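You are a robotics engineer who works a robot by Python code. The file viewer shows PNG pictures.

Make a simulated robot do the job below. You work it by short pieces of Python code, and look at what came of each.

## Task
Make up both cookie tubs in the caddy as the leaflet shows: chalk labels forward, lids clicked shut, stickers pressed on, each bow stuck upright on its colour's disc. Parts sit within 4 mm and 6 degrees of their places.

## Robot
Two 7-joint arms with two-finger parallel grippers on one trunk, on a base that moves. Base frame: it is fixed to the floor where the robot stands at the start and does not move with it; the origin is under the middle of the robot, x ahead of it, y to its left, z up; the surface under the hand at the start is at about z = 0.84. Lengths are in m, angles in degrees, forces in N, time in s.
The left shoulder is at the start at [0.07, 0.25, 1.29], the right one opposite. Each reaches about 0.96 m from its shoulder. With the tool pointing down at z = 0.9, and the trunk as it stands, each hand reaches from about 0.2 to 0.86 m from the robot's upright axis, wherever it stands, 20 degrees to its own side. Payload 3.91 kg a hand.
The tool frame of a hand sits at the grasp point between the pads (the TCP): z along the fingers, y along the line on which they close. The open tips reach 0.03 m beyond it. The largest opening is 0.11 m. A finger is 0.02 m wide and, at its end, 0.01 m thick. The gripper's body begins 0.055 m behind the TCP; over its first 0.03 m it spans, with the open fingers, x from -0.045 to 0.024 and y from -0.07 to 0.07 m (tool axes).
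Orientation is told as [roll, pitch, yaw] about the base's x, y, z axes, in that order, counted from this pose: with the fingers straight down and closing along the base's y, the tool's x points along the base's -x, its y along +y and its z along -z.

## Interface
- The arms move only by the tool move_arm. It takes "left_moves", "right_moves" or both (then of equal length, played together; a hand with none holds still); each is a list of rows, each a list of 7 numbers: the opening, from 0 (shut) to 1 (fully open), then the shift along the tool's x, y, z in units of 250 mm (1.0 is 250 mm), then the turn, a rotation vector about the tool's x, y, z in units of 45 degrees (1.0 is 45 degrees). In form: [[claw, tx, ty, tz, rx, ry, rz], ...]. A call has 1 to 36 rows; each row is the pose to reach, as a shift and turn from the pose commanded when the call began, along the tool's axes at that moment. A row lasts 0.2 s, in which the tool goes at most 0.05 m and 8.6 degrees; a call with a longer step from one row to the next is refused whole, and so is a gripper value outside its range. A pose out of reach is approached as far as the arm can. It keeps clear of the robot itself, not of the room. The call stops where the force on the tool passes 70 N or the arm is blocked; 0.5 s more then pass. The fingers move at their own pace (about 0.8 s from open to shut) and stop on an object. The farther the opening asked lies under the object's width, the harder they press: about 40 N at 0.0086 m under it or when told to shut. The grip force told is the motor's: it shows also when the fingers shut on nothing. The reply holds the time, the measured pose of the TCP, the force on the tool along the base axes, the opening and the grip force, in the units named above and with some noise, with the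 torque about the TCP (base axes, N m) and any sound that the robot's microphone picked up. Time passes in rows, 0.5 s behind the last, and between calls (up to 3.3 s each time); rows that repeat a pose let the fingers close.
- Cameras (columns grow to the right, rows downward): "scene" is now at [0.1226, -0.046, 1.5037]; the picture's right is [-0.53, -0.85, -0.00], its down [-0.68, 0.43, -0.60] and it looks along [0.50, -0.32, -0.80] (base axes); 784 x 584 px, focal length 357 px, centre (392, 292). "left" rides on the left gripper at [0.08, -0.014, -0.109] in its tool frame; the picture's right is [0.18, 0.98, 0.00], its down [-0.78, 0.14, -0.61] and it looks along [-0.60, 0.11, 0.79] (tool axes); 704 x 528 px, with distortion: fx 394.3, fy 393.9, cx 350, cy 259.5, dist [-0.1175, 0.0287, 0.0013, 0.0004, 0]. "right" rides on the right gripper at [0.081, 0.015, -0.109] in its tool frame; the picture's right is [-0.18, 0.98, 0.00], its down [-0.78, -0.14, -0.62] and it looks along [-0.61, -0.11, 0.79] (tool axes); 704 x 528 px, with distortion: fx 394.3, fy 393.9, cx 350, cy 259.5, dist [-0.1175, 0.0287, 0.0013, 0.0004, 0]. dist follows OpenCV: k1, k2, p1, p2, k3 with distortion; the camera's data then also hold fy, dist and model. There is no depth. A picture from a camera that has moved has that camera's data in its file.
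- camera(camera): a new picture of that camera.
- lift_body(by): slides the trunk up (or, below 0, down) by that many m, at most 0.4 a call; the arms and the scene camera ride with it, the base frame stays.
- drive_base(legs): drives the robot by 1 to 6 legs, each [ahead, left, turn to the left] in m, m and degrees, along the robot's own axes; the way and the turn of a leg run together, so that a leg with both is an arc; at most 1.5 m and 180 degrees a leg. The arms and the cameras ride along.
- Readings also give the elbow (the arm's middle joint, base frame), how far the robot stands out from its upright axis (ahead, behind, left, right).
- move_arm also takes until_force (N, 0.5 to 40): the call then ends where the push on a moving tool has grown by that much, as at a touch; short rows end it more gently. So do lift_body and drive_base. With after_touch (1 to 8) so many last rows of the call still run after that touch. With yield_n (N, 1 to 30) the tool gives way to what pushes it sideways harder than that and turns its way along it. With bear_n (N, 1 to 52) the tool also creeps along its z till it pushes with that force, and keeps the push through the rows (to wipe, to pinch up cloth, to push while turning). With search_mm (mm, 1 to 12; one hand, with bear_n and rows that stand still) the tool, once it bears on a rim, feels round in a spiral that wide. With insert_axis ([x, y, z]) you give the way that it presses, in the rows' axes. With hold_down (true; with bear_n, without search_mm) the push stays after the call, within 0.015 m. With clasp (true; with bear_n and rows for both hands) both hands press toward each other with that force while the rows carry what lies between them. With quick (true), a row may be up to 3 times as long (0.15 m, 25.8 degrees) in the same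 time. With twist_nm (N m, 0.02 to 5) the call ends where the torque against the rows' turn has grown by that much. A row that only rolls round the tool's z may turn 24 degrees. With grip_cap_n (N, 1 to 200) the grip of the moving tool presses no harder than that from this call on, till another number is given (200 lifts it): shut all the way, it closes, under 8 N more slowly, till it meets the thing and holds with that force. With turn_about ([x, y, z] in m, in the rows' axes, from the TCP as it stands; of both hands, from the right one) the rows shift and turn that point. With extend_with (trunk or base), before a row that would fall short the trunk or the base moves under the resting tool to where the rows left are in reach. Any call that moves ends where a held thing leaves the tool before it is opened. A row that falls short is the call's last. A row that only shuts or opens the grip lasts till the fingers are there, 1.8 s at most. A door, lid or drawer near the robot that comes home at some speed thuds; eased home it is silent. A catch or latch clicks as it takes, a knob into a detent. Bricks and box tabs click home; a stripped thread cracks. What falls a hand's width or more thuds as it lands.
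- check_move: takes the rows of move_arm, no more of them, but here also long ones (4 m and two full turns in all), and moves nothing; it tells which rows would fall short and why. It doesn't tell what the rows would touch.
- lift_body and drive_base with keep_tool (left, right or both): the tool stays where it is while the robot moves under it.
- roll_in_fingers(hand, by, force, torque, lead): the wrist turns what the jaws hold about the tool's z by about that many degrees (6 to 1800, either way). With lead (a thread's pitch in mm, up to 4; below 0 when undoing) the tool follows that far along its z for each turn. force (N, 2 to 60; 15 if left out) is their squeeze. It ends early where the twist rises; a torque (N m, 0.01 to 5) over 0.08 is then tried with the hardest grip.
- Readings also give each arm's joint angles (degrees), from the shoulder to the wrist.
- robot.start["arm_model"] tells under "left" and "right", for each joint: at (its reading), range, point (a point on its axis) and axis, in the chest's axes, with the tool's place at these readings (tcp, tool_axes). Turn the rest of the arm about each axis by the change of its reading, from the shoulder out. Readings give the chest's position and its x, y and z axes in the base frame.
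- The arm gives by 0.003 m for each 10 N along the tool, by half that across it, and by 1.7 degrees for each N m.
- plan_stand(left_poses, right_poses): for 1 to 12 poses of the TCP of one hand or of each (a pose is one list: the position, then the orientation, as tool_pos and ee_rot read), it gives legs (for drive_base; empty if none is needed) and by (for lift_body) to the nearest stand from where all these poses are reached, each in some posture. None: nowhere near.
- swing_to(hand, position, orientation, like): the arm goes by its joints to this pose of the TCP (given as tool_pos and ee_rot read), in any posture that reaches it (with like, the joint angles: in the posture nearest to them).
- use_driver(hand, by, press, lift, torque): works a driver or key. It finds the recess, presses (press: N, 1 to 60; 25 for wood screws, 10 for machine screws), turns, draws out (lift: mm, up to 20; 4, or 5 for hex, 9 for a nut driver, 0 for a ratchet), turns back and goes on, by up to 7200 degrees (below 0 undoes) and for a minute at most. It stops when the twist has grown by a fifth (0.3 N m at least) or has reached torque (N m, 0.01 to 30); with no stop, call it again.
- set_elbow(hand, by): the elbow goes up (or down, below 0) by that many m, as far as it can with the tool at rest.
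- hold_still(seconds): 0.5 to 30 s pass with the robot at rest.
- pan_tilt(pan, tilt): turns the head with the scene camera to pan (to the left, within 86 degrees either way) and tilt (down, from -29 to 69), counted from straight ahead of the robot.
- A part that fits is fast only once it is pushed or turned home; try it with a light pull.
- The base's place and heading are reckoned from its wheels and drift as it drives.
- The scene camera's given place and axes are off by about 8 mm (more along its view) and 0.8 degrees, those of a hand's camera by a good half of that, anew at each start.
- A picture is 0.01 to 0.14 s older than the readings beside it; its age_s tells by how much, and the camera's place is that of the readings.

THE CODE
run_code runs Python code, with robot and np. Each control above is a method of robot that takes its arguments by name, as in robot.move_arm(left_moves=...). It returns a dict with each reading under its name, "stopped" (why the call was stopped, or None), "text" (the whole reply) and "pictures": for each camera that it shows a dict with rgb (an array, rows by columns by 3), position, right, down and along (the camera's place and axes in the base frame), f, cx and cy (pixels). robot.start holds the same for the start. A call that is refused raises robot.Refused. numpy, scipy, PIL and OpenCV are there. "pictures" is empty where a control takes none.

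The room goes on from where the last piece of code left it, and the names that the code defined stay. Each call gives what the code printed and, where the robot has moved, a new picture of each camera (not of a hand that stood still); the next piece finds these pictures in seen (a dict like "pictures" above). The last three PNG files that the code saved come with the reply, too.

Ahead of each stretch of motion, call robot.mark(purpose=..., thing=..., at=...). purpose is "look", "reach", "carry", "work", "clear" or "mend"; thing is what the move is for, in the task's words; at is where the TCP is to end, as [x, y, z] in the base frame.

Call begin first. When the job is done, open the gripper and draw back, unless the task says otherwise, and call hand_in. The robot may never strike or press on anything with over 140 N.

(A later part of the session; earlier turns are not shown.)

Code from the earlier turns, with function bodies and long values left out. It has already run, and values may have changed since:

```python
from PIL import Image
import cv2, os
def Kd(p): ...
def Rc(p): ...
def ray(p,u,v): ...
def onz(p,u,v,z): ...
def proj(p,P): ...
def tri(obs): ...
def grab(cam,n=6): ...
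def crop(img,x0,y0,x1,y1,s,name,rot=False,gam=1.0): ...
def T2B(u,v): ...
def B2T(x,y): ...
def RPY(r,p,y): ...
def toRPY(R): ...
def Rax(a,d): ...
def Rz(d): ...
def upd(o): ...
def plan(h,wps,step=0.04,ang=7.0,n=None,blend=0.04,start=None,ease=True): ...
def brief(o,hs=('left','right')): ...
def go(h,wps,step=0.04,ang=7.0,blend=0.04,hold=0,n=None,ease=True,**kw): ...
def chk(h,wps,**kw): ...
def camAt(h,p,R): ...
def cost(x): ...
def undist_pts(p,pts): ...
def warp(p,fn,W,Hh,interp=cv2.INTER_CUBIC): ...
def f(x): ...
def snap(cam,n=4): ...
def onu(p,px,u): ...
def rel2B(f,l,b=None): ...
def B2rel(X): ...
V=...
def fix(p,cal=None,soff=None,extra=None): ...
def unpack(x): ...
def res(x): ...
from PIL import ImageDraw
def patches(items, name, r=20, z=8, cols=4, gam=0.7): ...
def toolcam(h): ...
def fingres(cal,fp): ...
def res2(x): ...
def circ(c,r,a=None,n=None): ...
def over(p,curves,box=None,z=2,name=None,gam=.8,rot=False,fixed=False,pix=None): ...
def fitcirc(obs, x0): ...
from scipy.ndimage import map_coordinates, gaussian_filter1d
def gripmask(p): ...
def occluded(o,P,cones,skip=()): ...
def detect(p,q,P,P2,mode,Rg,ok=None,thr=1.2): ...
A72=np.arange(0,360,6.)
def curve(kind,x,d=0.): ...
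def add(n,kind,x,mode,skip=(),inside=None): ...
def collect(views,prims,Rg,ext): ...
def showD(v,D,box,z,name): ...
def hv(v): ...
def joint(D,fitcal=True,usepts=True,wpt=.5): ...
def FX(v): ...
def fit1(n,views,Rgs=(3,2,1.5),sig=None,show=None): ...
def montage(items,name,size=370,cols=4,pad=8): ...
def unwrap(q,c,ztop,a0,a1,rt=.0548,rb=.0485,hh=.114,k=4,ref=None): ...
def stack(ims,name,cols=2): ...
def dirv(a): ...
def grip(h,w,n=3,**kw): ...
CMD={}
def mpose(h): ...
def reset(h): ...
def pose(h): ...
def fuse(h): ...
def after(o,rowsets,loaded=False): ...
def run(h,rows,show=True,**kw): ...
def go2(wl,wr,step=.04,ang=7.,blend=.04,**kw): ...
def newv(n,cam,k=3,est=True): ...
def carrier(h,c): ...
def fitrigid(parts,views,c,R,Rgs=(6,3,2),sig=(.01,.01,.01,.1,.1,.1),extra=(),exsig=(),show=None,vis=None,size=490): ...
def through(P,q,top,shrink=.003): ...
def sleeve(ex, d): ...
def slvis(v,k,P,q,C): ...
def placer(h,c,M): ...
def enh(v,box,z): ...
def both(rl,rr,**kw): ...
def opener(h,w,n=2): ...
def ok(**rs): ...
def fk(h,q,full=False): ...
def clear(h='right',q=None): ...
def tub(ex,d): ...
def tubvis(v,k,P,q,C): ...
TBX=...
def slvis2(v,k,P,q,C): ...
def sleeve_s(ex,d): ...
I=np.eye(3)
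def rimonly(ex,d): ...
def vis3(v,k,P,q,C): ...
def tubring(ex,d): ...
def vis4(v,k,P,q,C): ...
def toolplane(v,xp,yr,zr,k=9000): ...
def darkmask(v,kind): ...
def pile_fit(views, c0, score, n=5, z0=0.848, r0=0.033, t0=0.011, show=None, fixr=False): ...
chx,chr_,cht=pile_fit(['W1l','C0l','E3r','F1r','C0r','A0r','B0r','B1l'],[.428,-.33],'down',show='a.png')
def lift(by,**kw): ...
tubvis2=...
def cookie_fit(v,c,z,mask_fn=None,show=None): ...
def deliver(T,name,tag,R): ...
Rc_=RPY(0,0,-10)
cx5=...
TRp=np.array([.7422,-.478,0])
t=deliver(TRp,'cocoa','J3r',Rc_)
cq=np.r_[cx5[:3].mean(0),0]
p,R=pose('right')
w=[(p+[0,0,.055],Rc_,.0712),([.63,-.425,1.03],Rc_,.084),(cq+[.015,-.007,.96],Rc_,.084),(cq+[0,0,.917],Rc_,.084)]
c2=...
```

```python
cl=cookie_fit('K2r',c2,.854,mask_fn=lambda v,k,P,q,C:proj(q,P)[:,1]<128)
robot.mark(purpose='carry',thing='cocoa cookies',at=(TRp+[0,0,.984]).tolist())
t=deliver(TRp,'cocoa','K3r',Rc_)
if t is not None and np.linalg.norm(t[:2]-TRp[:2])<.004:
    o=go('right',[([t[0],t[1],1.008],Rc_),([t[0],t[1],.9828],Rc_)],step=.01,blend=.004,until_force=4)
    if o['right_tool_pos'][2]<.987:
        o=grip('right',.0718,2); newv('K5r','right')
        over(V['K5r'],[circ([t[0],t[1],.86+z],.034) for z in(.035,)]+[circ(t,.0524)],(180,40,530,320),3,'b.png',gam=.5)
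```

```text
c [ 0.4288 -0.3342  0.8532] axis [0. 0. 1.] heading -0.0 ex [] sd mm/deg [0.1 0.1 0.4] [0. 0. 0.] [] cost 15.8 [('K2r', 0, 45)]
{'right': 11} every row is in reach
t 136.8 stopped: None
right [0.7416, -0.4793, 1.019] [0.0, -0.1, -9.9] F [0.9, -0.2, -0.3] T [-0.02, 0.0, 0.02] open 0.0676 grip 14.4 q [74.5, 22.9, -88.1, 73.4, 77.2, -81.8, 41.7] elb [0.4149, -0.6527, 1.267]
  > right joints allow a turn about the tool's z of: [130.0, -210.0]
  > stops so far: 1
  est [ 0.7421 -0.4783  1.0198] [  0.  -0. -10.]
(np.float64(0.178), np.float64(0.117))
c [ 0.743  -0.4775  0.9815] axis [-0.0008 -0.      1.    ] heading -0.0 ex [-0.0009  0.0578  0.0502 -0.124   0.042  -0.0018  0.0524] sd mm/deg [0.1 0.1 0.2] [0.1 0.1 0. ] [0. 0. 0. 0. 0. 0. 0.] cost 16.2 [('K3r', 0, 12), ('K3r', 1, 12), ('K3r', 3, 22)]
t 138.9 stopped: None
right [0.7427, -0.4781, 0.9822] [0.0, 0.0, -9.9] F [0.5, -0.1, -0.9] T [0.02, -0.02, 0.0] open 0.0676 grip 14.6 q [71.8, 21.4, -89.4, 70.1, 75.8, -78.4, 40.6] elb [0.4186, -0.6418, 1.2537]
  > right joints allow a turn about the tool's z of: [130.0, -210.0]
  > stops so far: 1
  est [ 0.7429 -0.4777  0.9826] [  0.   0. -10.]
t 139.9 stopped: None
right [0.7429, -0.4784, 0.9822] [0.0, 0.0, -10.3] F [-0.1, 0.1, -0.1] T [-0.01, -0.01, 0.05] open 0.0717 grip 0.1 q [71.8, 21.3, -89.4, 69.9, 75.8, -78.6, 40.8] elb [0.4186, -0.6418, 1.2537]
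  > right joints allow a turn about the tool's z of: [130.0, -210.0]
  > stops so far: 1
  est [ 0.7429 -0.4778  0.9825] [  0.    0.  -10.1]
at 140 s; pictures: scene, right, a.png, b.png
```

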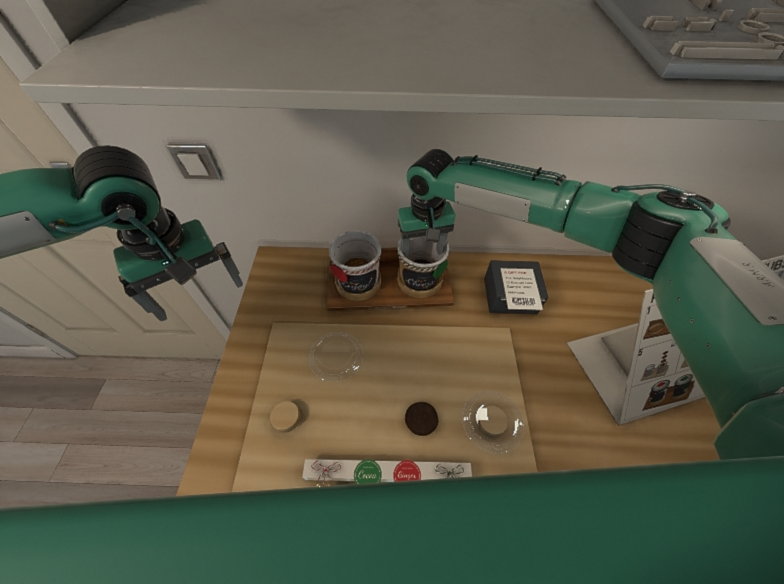

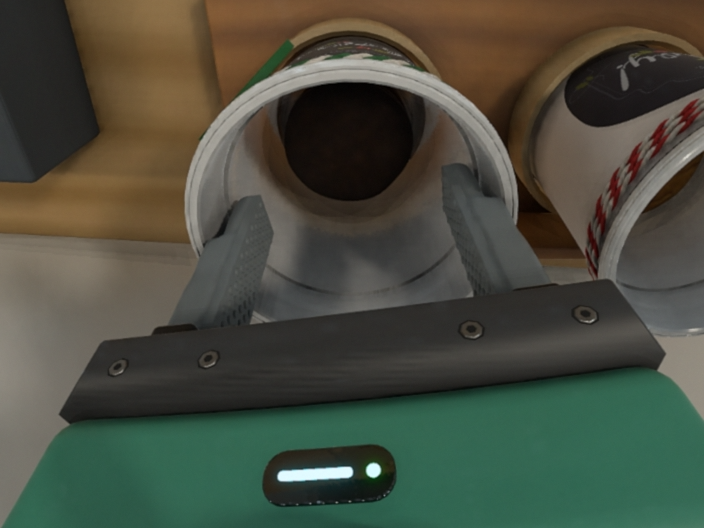

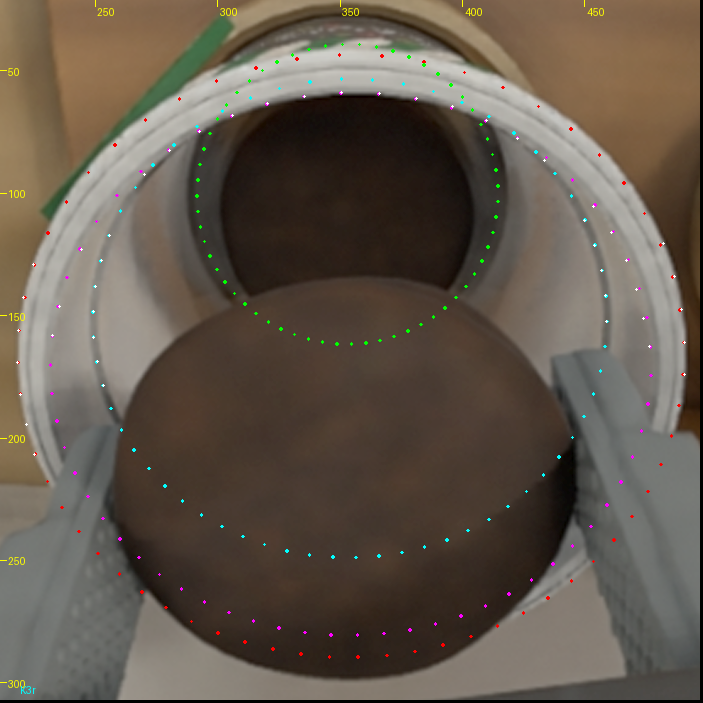

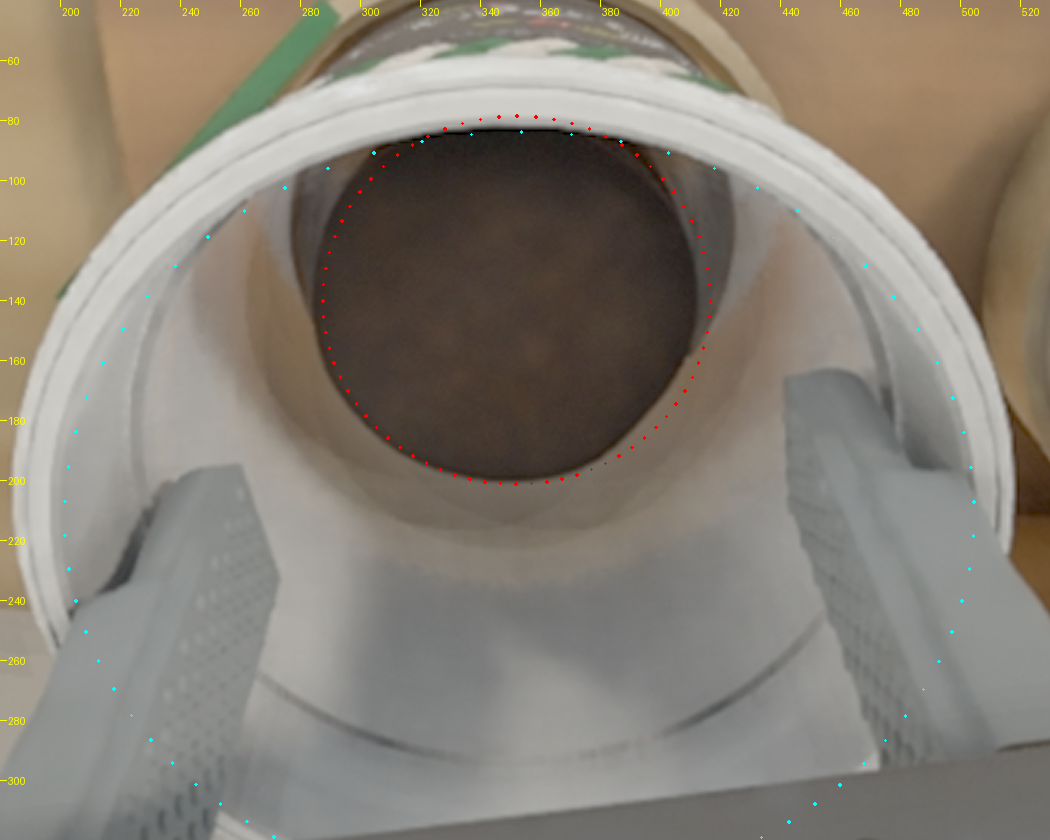

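```python
cq=np.r_[cl[:2],0]; p,R=pose('right')
robot.mark(purpose='reach',thing='last cocoa cookie',at=(cq+[0,0,.8805]).tolist())
w=[(p+[0,0,.004],Rc_,.067),(p+[0,0,.055],Rc_,.067),([.63,-.425,1.03],Rc_,.082),(cq+[.012,-.005,.94],Rc_,.082),(cq+[0,0,.905],Rc_,.082),(cq+[0,0,.8805],Rc_,.08)]
if ok(right=plan('right',w,blend=.025)):
    o=go('right',w,blend=.025); newv('L0r','right')
    o=grip('right',0,1,grip_cap_n=12); newv('L1r','right')
    ch=cookie_fit('L1r',cq,.854,show='b.png'); dch=ch-CMD['right'][0]; print(dch)
    if o['right_opening']>.06:
        robot.mark(purpose='carry',thing='last cocoa cookie',at=[.742,-.478,.984])
        w=[(cq+[.004,-.002,.92],Rc_),(TRp+[-.11,.05,1.04],Rc_),(TRp+[0,0,1.04],Rc_),(TRp+[0,0,1.02],Rc_)]
        o=go('right',w,blend=.03); newv('L3r','right'); V['L3r']['mask']=V['K3r']['mask']
        t,Mt,_=fitrigid(tub,['L3r'],TRp+[0,0,.981],I,extra=TBX,exsig=[1e-5]*7,sig=(.01,.01,.001,.002,.002,1e-4),vis=lambda v,k,P,q,C: np.zeros(len(P),bool) if k==2 else tubvis2(v,k,P,q,C),Rgs=(7,4,2),show='a.png',size=700)
```

```text
{'right': 14} every row is in reach
t 143.3 stopped: None
right [0.4296, -0.3324, 0.8805] [-0.2, 0.3, -10.0] F [0.1, 0.4, -0.2] T [0.02, 0.0, -0.07] open 0.0796 grip 0.1 q [54.7, 30.9, -104.5, 117.4, 47.0, -78.1, 85.9] elb [0.3255, -0.6816, 1.1618]
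  > right joints allow a turn about the tool's z of: [160.0, -290.0]
  > stops so far: 1
  est [ 0.429  -0.3338  0.8805] [ -0.    0.1 -10. ]
t 144.7 stopped: None
right [0.43, -0.3324, 0.8807] [0.0, 0.0, -10.1] F [-0.7, -0.1, 0.5] T [-0.02, -0.01, -0.03] open 0.0659 grip 10.2 q [54.6, 31.0, -104.4, 117.4, 46.8, -78.0, 85.9] elb [0.3255, -0.6816, 1.1618]
  > right joints allow a turn about the tool's z of: [160.0, -290.0]
  > stops so far: 1
  est [ 0.4292 -0.3334  0.8805] [ -0.    0.1 -10. ]
c [ 0.427  -0.3335  0.8527] axis [0. 0. 1.] heading -0.0 ex [] sd mm/deg [0.2 0.2 0.3] [0. 0. 0.] [] cost 14.2 [('L1r', 0, 45)]
[-0.0022 -0.0001 -0.0279]
t 147.7 stopped: None
right [0.7424, -0.478, 1.021] [-0.1, 0.1, -10.1] F [-0.5, 0.5, 0.4] T [0.01, 0.03, 0.0] open 0.0659 grip 10.1 q [75.0, 22.7, -89.1, 73.1, 77.9, -81.2, 41.8] elb [0.4153, -0.6526, 1.2735]
  > right joints allow a turn about the tool's z of: [130.0, -210.0]
  > stops so far: 1
  est [ 0.7423 -0.478   1.0203] [ -0.   0. -10.]
c [ 0.7431 -0.4773  0.9819] axis [-0.0007  0.0008  1.    ] heading 0.0 ex [-0.0009  0.0578  0.0502 -0.124   0.042  -0.0018  0.0524] sd mm/deg [0.1 0.1 0.2] [0.1 0.1 0. ] [0. 0. 0. 0. 0. 0. 0.] cost 17.1 [('L3r', 0, 12), ('L3r', 1, 12), ('L3r', 3, 22)]
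at 148 s; pictures: scene, right, b.png, a.png
```

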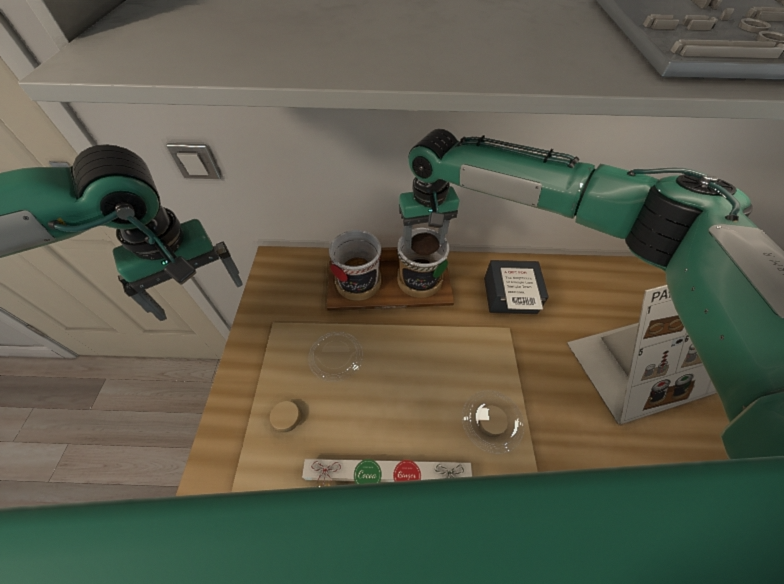

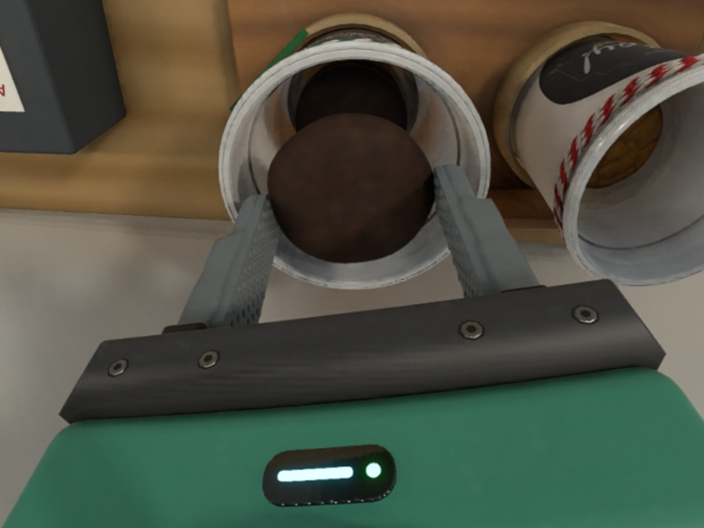

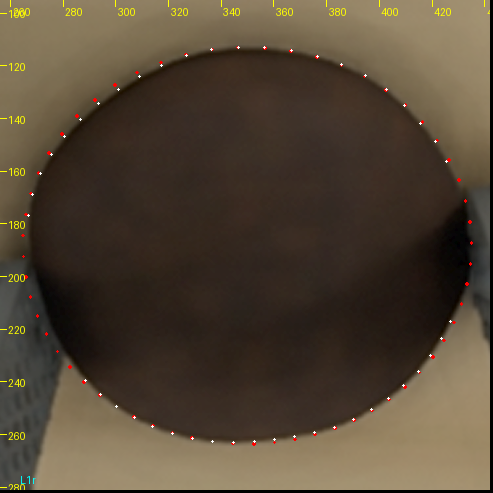

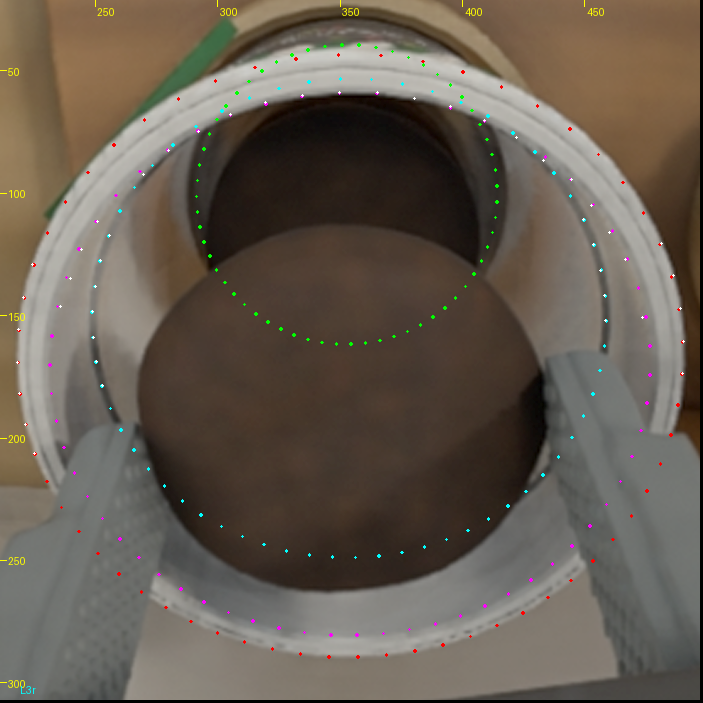

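```python
q_=[t[0]+.001,t[1]-.0004]
o=go('right',[(q_+[1.008],Rc_),(q_+[.984],Rc_)],step=.012,blend=.004,until_force=4)
o=grip('right',.070,2); newv('L5r','right')
over(V['L5r'],[circ([t[0],t[1],.86+z],.034) for z in(.045,)]+[circ(t,.0524)],(180,40,530,320),2.5,'c.png',gam=.5)
def enh2(v,box,z,g=6):
    x0,y0,x1,y1=box; M=np.array([[1/z,0,x0],[0,1/z,y0]],float)
    a=cv2.warpAffine(V[v]['rgb'].astype(np.float32),M,(int((x1-x0)*z),int((y1-y0)*z)),flags=cv2.INTER_CUBIC|cv2.WARP_INVERSE_MAP)[...,2]
    a=a-cv2.GaussianBlur(a,(0,0),4*z); return Image.fromarray(np.clip(110+a*g,0,255).astype(np.uint8)).convert('RGB')
stack([enh2('W1l',(400,0,680,175),2.7),enh2('K2r',(0,0,210,185),3.4),enh2('C0r',(468,5,598,138),4.8),enh2('E3r',(0,0,135,170),3.8)],'a.png')
stack([enh2('D0l',(0,0,180,180),3.8),enh2('E0r',(505,72,655,220),4.6),enh2('E3l',(525,0,655,130),5.2),enh2('D0r',(585,0,704,180),3.8)],'b.png')
```

```text
t 149.7 stopped: None
right [0.7432, -0.4782, 0.9849] [-0.1, -0.1, -10.1] F [-1.5, 0.5, 0.4] T [0.02, 0.03, 0.04] open 0.0659 grip 11.3 q [72.2, 21.5, -89.6, 70.1, 76.1, -78.6, 40.6] elb [0.4179, -0.6454, 1.2568]
  > right joints allow a turn about the tool's z of: [130.0, -210.0]
  > stops so far: 1
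  est [ 0.7439 -0.4778  0.9842] [ -0.  -0. -10.]
t 150.5 stopped: None
right [0.7431, -0.4789, 0.9834] [-0.1, 0.0, -10.1] F [0.3, -0.7, -0.2] T [0.01, 0.02, 0.02] open 0.0695 grip 0.0 q [72.2, 21.5, -89.6, 70.3, 76.1, -78.6, 40.7] elb [0.4179, -0.6454, 1.2568]
  > right joints allow a turn about the tool's z of: [130.0, -210.0]
  > stops so far: 1
  est [ 0.7437 -0.4781  0.984 ] [ -0.  -0. -10.]
at 151 s; pictures: scene, right, c.png, a.png, b.png
```

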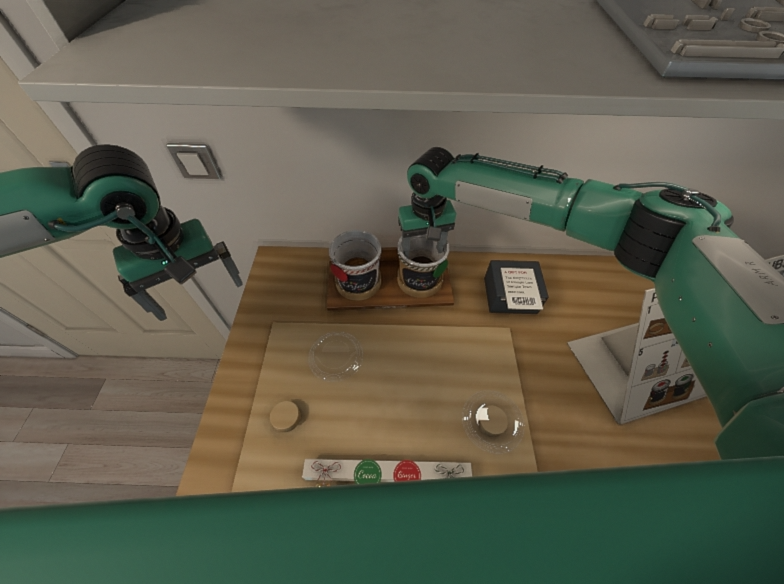

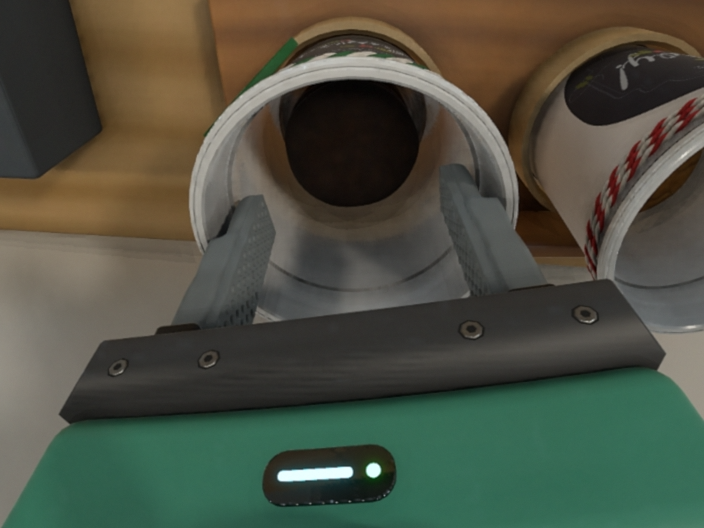

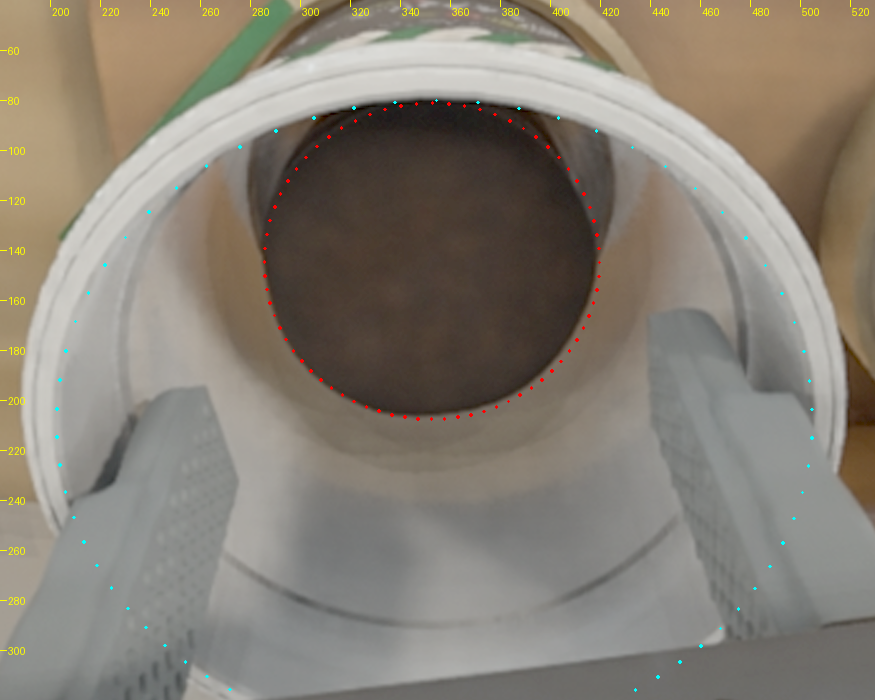

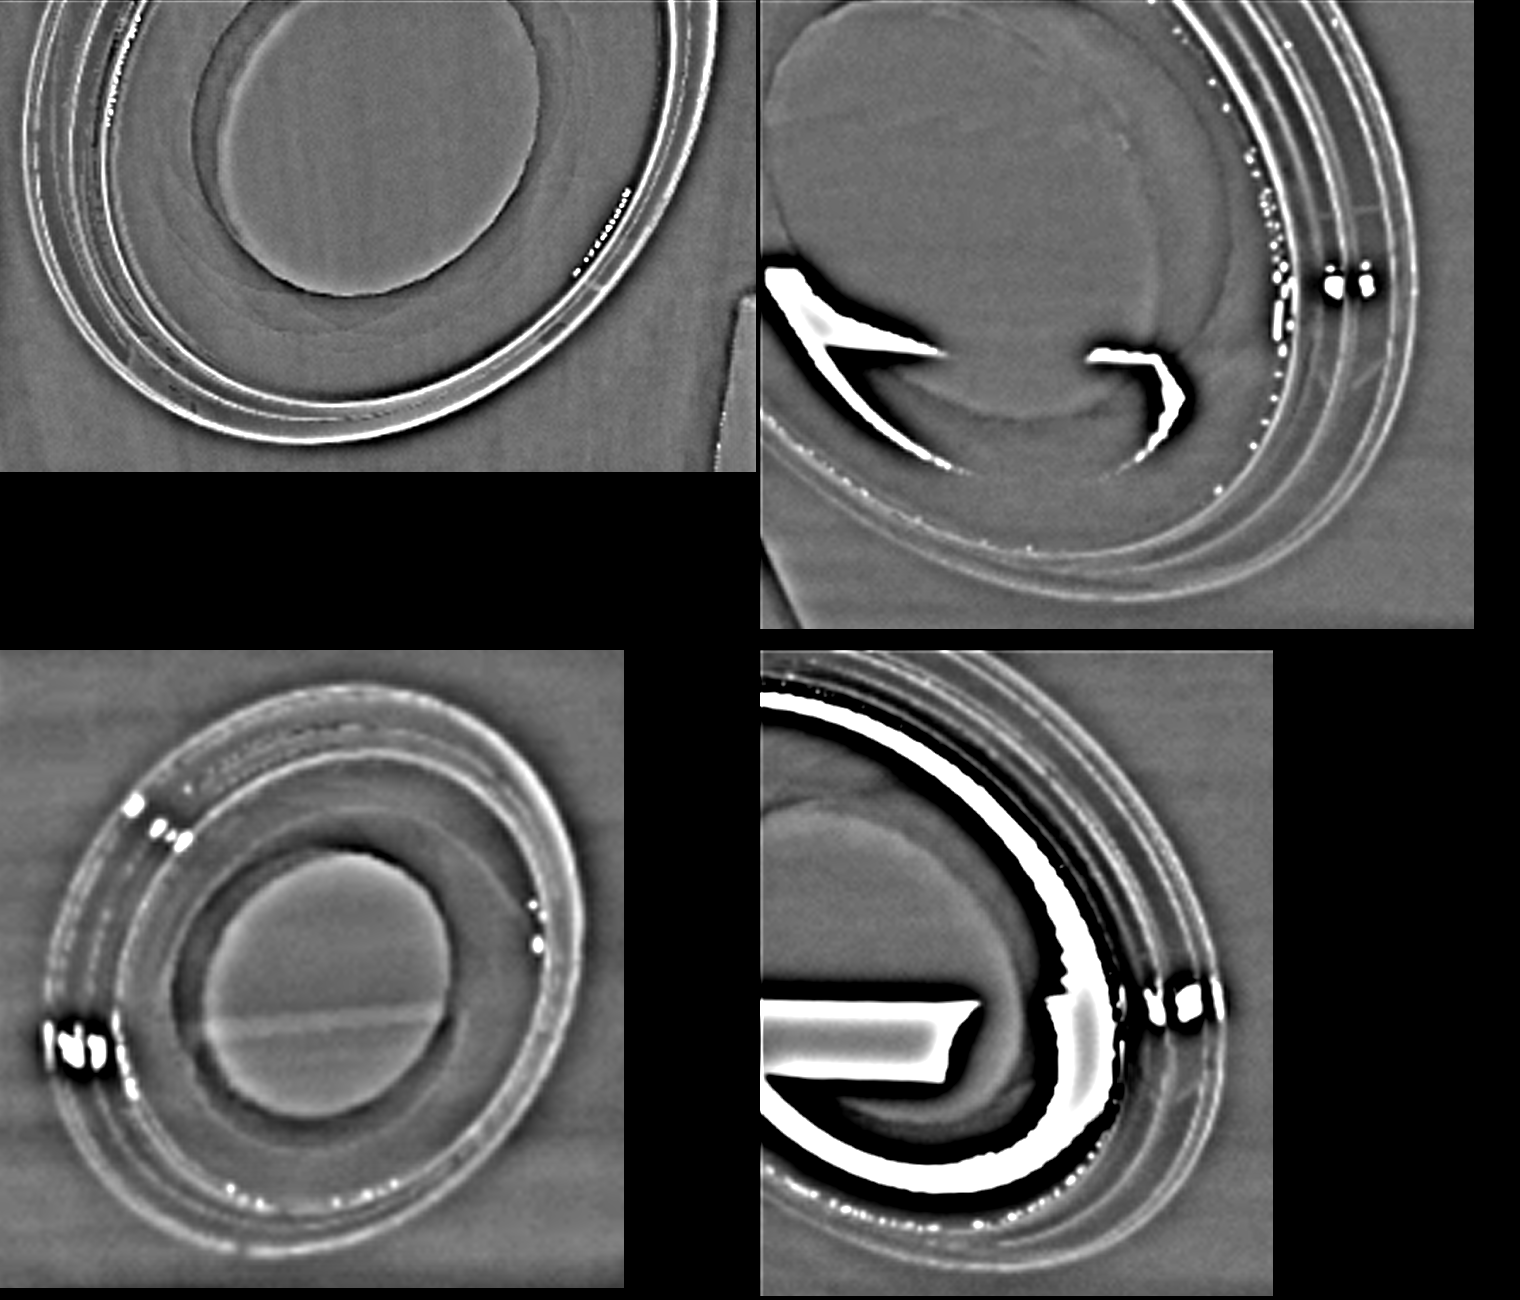

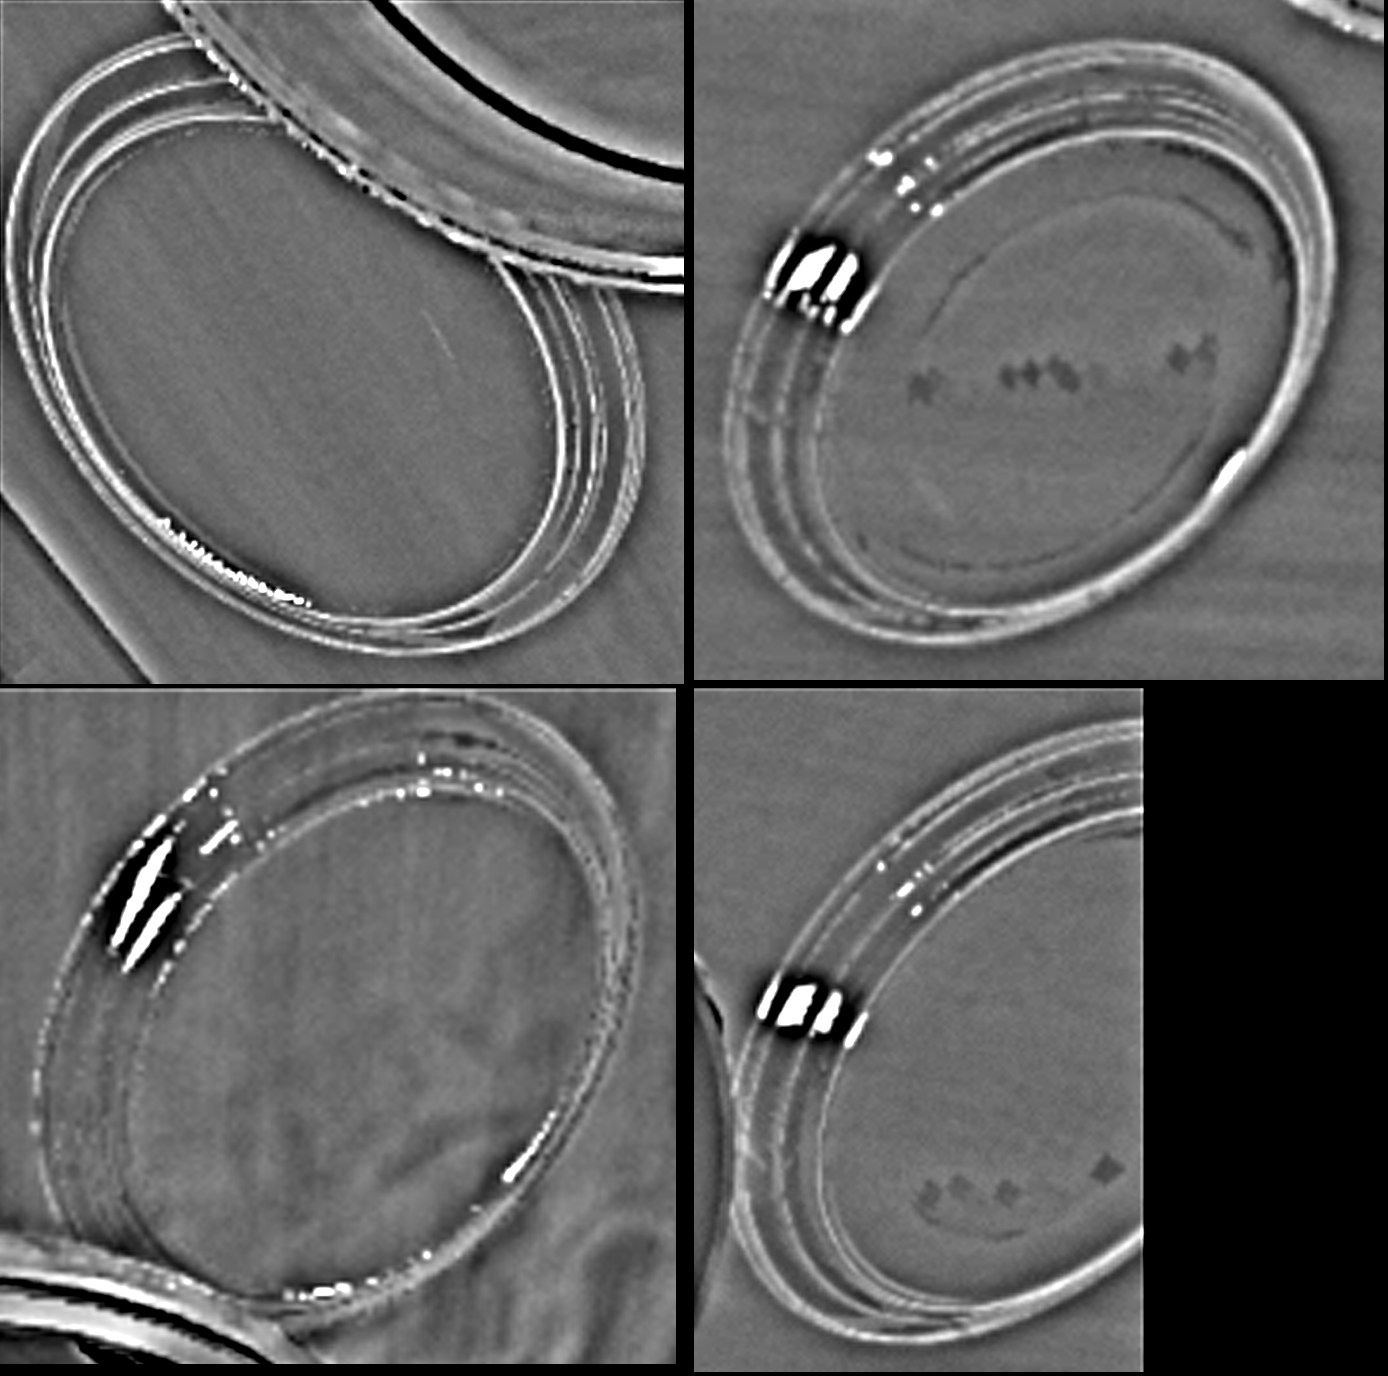

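```python
def ridgeimg(v):
    p=V[v]
    if '_r' not in p:
        a=p['rgb'][...,2].astype(np.float32); g=cv2.GaussianBlur(a,(0,0),.6)-cv2.GaussianBlur(a,(0,0),2.2); p['_r']=np.clip(g,-4,6)
    if '_m' not in p: p['_m']=gripmask(p); p['_f']=p['rgb'].astype(np.float32)
    return p['_r']
def ringscore(views,c,rs,zs,Q=None,na=90,sector=None):
    a=np.radians(np.arange(0,360,360/na)); out=np.zeros((len(zs),len(rs))); cnt=np.zeros_like(out)
    Z,R_,A=np.meshgrid(zs,rs,a,indexing='ij'); P=np.stack([c[0]+R_*np.cos(A),c[1]+R_*np.sin(A),Z],-1).reshape(-1,3)
    for v in views:
        q=Q[v] if Q else FX(v); uv=proj(q,P); im=ridgeimg(v); h_,w_=im.shape
        okk=(uv[:,0]>2)&(uv[:,0]<w_-3)&(uv[:,1]>2)&(uv[:,1]<h_-3); ui=np.clip(uv,0,[w_-1,h_-1]).astype(int); okk&=V[v]['_m'][ui[:,1],ui[:,0]]==0
        val=map_coordinates(im,[uv[:,1],uv[:,0]],order=1)*okk
        out+=val.reshape(Z.shape).sum(2); cnt+=okk.reshape(Z.shape).sum(2)
    return out/np.maximum(cnt,1)
def lidmap(views,c0,zr):
    Q={v:FX(v) for v in views}; rs=np.arange(.042,.066,.0005); zs=np.arange(zr[0],zr[1],.001); best=(-1,None)
    c=np.array(c0,float)
    for st in(.002,.001,.0005):
        for it in range(3):
            sc={}
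            for d in[(0,0),(1,0),(-1,0),(0,1),(0,-1)]:
                m=ringscore(views,c+st*np.array(d),rs[::2],zs[::2],Q,na=40); sc[d]=(m**2).mean()
            d=max(sc,key=sc.get); c=c+st*np.array(d)
            if d==(0,0): break
    rs=np.arange(.040,.066,.00025); zs=np.arange(zr[0],zr[1],.0005); m=ringscore(views,c,rs,zs,Q)
    im=Image.fromarray(np.clip(80+m[::-1]*70,0,255).astype(np.uint8)).resize((len(rs)*6,len(zs)*12),Image.BICUBIC).convert('RGB'); d=ImageDraw.Draw(im)
    for r_ in range(40,66,2): d.text(((r_/1000-rs[0])/.00025*6+1,2),str(r_),fill='yellow')
    for z in np.arange(np.ceil(zr[0]*500)*2,zr[1]*1000,2): d.text((2,(len(zs)-1-(z/1000-zs[0])/.0005)*12),str(int(z)),fill='yellow')
    print(c); return c,im
lidL,a=lidmap(['D0l','E0r','E3l','D0r','E2l','E5l','B0l','B1l','A0l'],[.622,-.211],(.842,.878))
lidR,b=lidmap(['W1l','W2l','K2r','J2r','C0r','A0r','C0l','F1r'],[.3665,-.459],(.848,.884))
stack([a,b],'a.png')
```

```text
[ 0.625 -0.216]
[ 0.3675 -0.459 ]
at 151 s; pictures: a.png
```

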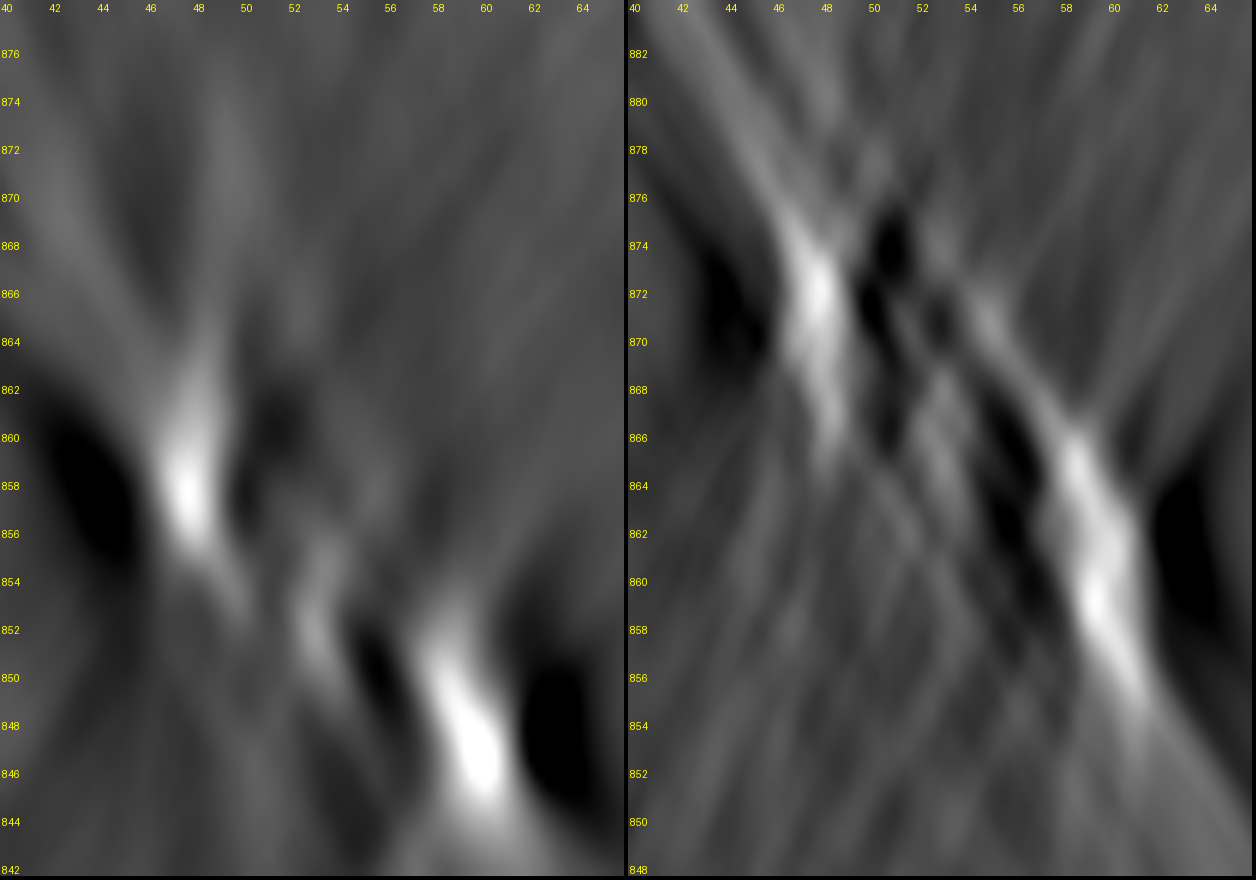

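```python
lidL=np.r_[lidL[:2],0]; lidR=np.r_[lidR[:2],0]; RLl=RPY(0,0,-5); RLr=RPY(0,0,-10)
p,R=pose('right')
rr=plan('right',[(p+[0,0,.004],R,.067),(p+[0,0,.055],R,.067),([.62,-.47,1.03],R,.10),(lidR+[.03,0,.97],RLr,.11),(lidR+[0,0,.93],RLr,.11)],blend=.025)
rl=plan('left',[(lidL+[.005,.02,.98],RLl,.11),(lidL+[0,0,.92],RLl,.11)],n=len(rr))
if ok(left=rl) and ok(right=rr):
    robot.mark(purpose='reach',thing='lids',at=(lidL+[0,0,.886]).tolist())
    both(rl,rr); newv('M0l','left',5); newv('M0r','right',5); print(clear(),clear('left'))
    _,a=lidmap(['M0l'],lidL[:2],(.842,.878)); _,b=lidmap(['M0r'],lidR[:2],(.848,.884)); stack([a,b],'a.png')
    stack([enh2('M0l',(200,20,510,310),2.4),enh2('M0r',(200,20,510,310),2.4)],'b.png')
```

```text
{'left': 13} every row is in reach
{'right': 13} every row is in reach
t 154.1 stopped: None
left [0.625, -0.2165, 0.9201] [-0.1, -0.1, -5.0] F [-0.2, -0.2, -0.1] T [0.01, 0.03, 0.02] open 0.1099 grip 0.0 q [67.4, 30.5, -102.0, 103.4, -115.7, 72.6, -86.6] elb [0.6525, 0.1359, 1.2302]
right [0.3695, -0.4576, 0.9292] [0.2, -0.1, -10.0] F [-0.7, 0.4, -0.2] T [-0.02, -0.02, -0.01] open 0.1099 grip 0.1 q [55.8, 55.5, -102.3, 131.5, 47.1, -74.6, 74.6] elb [0.2014, -0.7719, 1.234]
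  > left joints allow a turn about the tool's z of: [90.0, -300.0]
  > right joints allow a turn about the tool's z of: [180.0, -270.0]
  > stops so far: 1
  est left [ 0.625  -0.2161  0.92  ] [-0. -0. -5.]
  est right [ 0.368  -0.4587  0.9298] [  0.  -0. -10.]
(np.float64(0.181), np.float64(0.233)) (np.float64(0.545), np.float64(0.206))
[ 0.624 -0.216]
[ 0.365 -0.459]
at 154 s; pictures: scene, right, left, a.png, b.png
```

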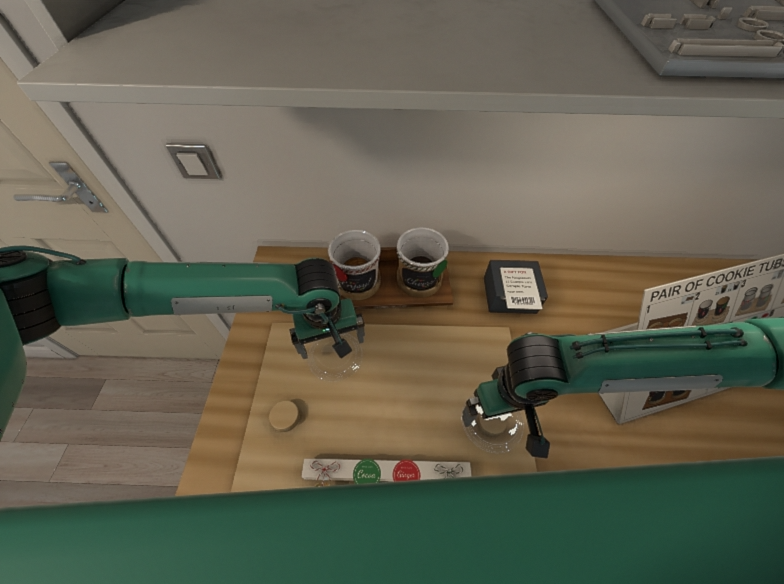

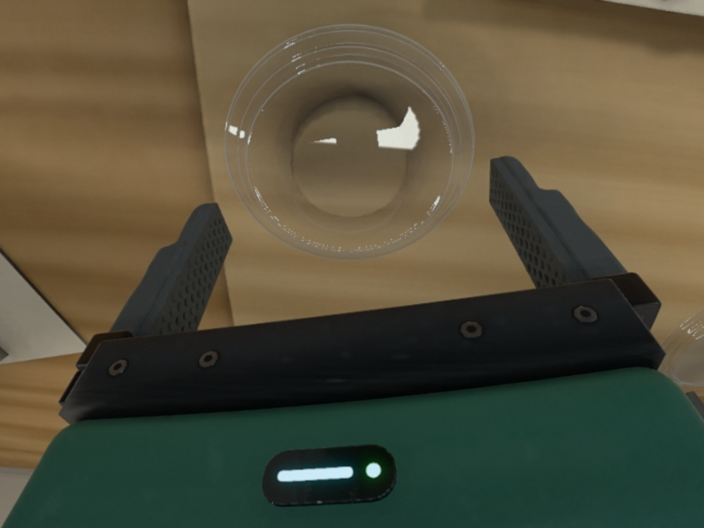

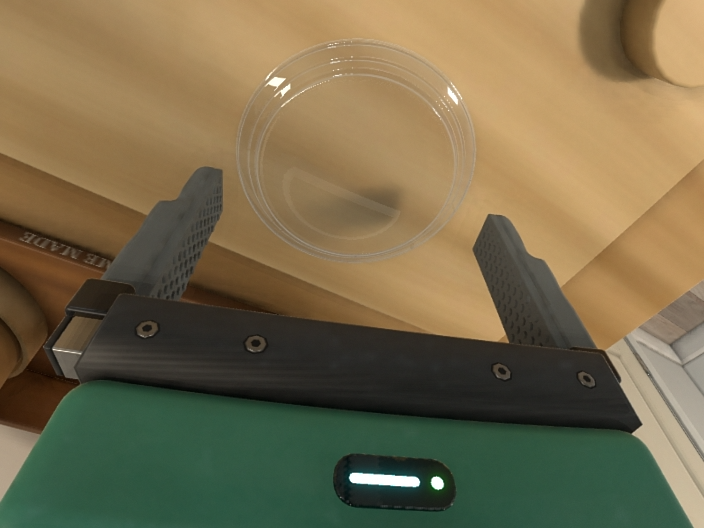

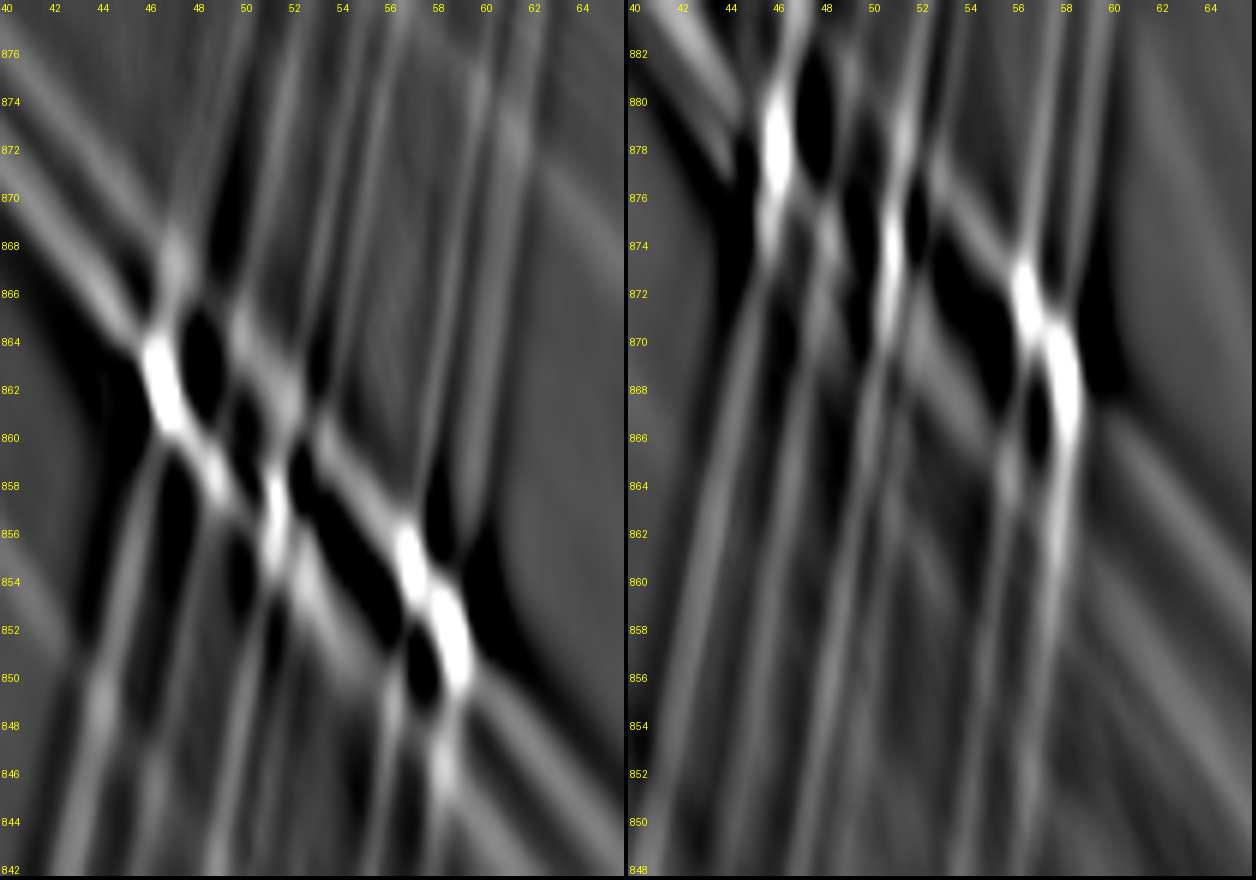

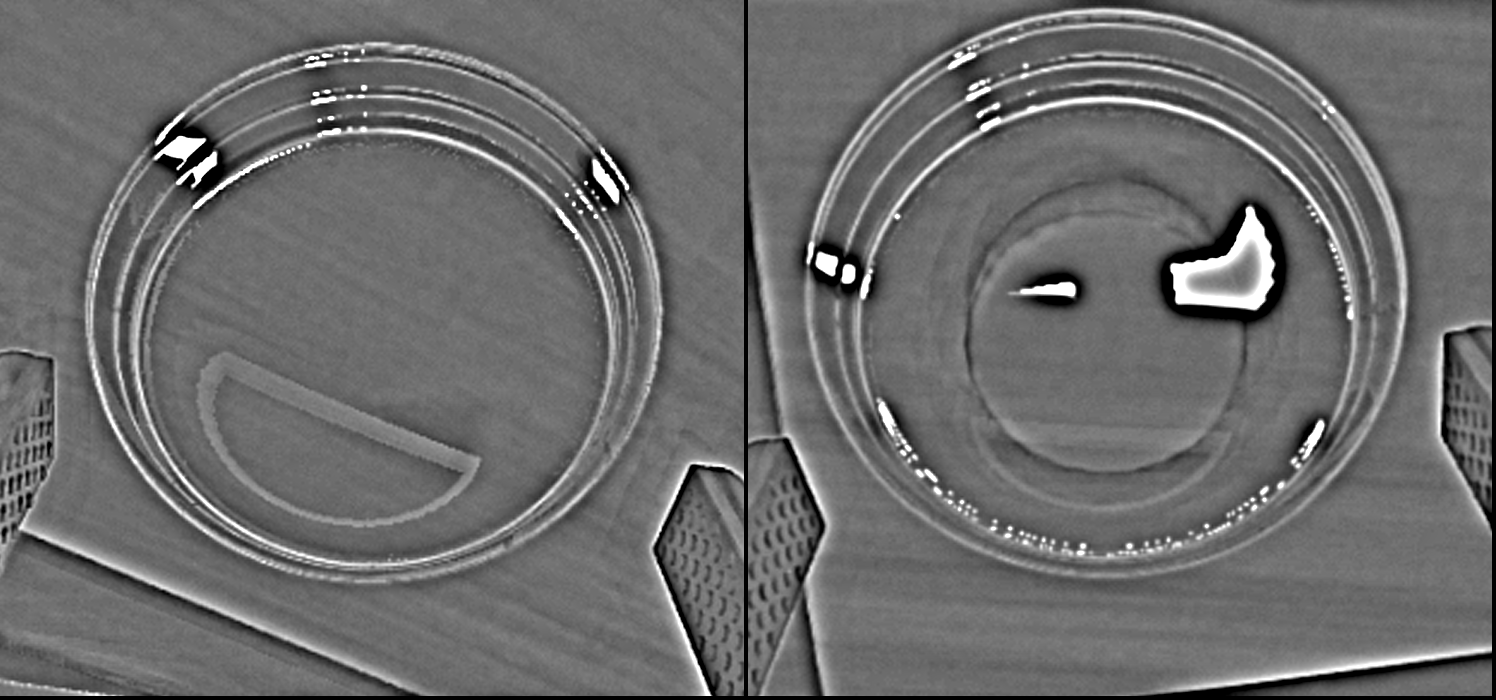

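```python
def lid(ex,d): return [(circ([0,0,0],.060,A72+d),(1,.7)),(circ([0,0,ex[0]],ex[1],A72+d),(1,.7)),(circ([0,0,ex[2]],ex[3],A72+d),(1,.7))]
def lidvis(v,k,P,q,C):
    c=C[0][0].mean(0); e=P-c; o=q['position']-c; cs_=(e[:,:2]@o[:2])/np.linalg.norm(e[:,:2],axis=1)/np.linalg.norm(o[:2])
    return cs_>-.3 if k==1 else np.ones(len(P),bool)
lL,_,LDX=fitrigid(lid,['M0l'],lidL+[0,0,.8485],I,extra=[.0055,.0525,.0112,.0475],exsig=[.002]*4,sig=(.005,.005,.0005,.002,.002,1e-4),vis=lidvis,Rgs=(2.5,1.5,1.2),show='a.png',size=700)
lR,MR_,_=fitrigid(lid,['M0r'],[.368,-.459,.8615],I,extra=LDX,exsig=[1e-5]*4,sig=(.005,.005,.003,.02,.02,1e-4),vis=lidvis,Rgs=(2.5,1.5,1.2))
if np.linalg.norm(lL[:2]-lidL[:2])<.003:
    robot.mark(purpose='reach',thing='left lid',at=[lL[0],lL[1],.885])
    o=go('left',[([lL[0],lL[1],.897],RLl,.108)],step=.02,show=False)
    o=go('left',[([lL[0],lL[1],.878],RLl,.108)],step=.003,until_force=3); newv('M1l','left',est=False)
    enh2('M1l',(180,60,540,340),4).save('b.png')
```

```text
c [ 0.6256 -0.2158  0.8483] axis [-0.0004 -0.0002  1.    ] heading -0.0 ex [0.0059 0.0524 0.0103 0.0476] sd mm/deg [0.1 0.1 0.2] [0.1 0.1 0. ] [0.4 0.1 0.3 0.1] cost 6.1 [('M0l', 0, 54), ('M0l', 1, 33), ('M0l', 2, 57)]
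c [ 0.3673 -0.4597  0.8625] axis [0.0084 0.0045 1.    ] heading -0.0 ex [0.0059 0.0524 0.0103 0.0476] sd mm/deg [0.1 0.1 0.2] [0.3 0.3 0. ] [0. 0. 0. 0.] cost 8.9 [('M0r', 0, 41), ('M0r', 1, 34), ('M0r', 2, 50)]
  (pose reset; off by [-0.0009 -0.0012  0.0058] 0.1 )
t 157.1 stopped: stopped in row 7 (left hand): the force on the tool changed by as much as was asked; the commanded pose now lies on the row's line, as far along as the tool got
left [0.6247, -0.217, 0.8838] [0.0, -0.1, -4.9] F [0.6, 0.5, 0.8] T [0.02, 0.0, 0.01] open 0.1099 grip 0.3 q [64.6, 29.2, -103.2, 99.4, -118.0, 69.9, -87.5] elb [0.6468, 0.1299, 1.2098]
  > left joints allow a turn about the tool's z of: [90.0, -300.0]
  > stops so far: 1
  > stopped in row 7 (left hand): the force on the tool changed by as much as was asked; the commanded pose now lies on the row's line, as far along as the tool got
  est [ 0.6247 -0.217   0.8838] [ 0.  -0.1 -4.9]
at 157 s; pictures: scene, left, a.png, b.png
```

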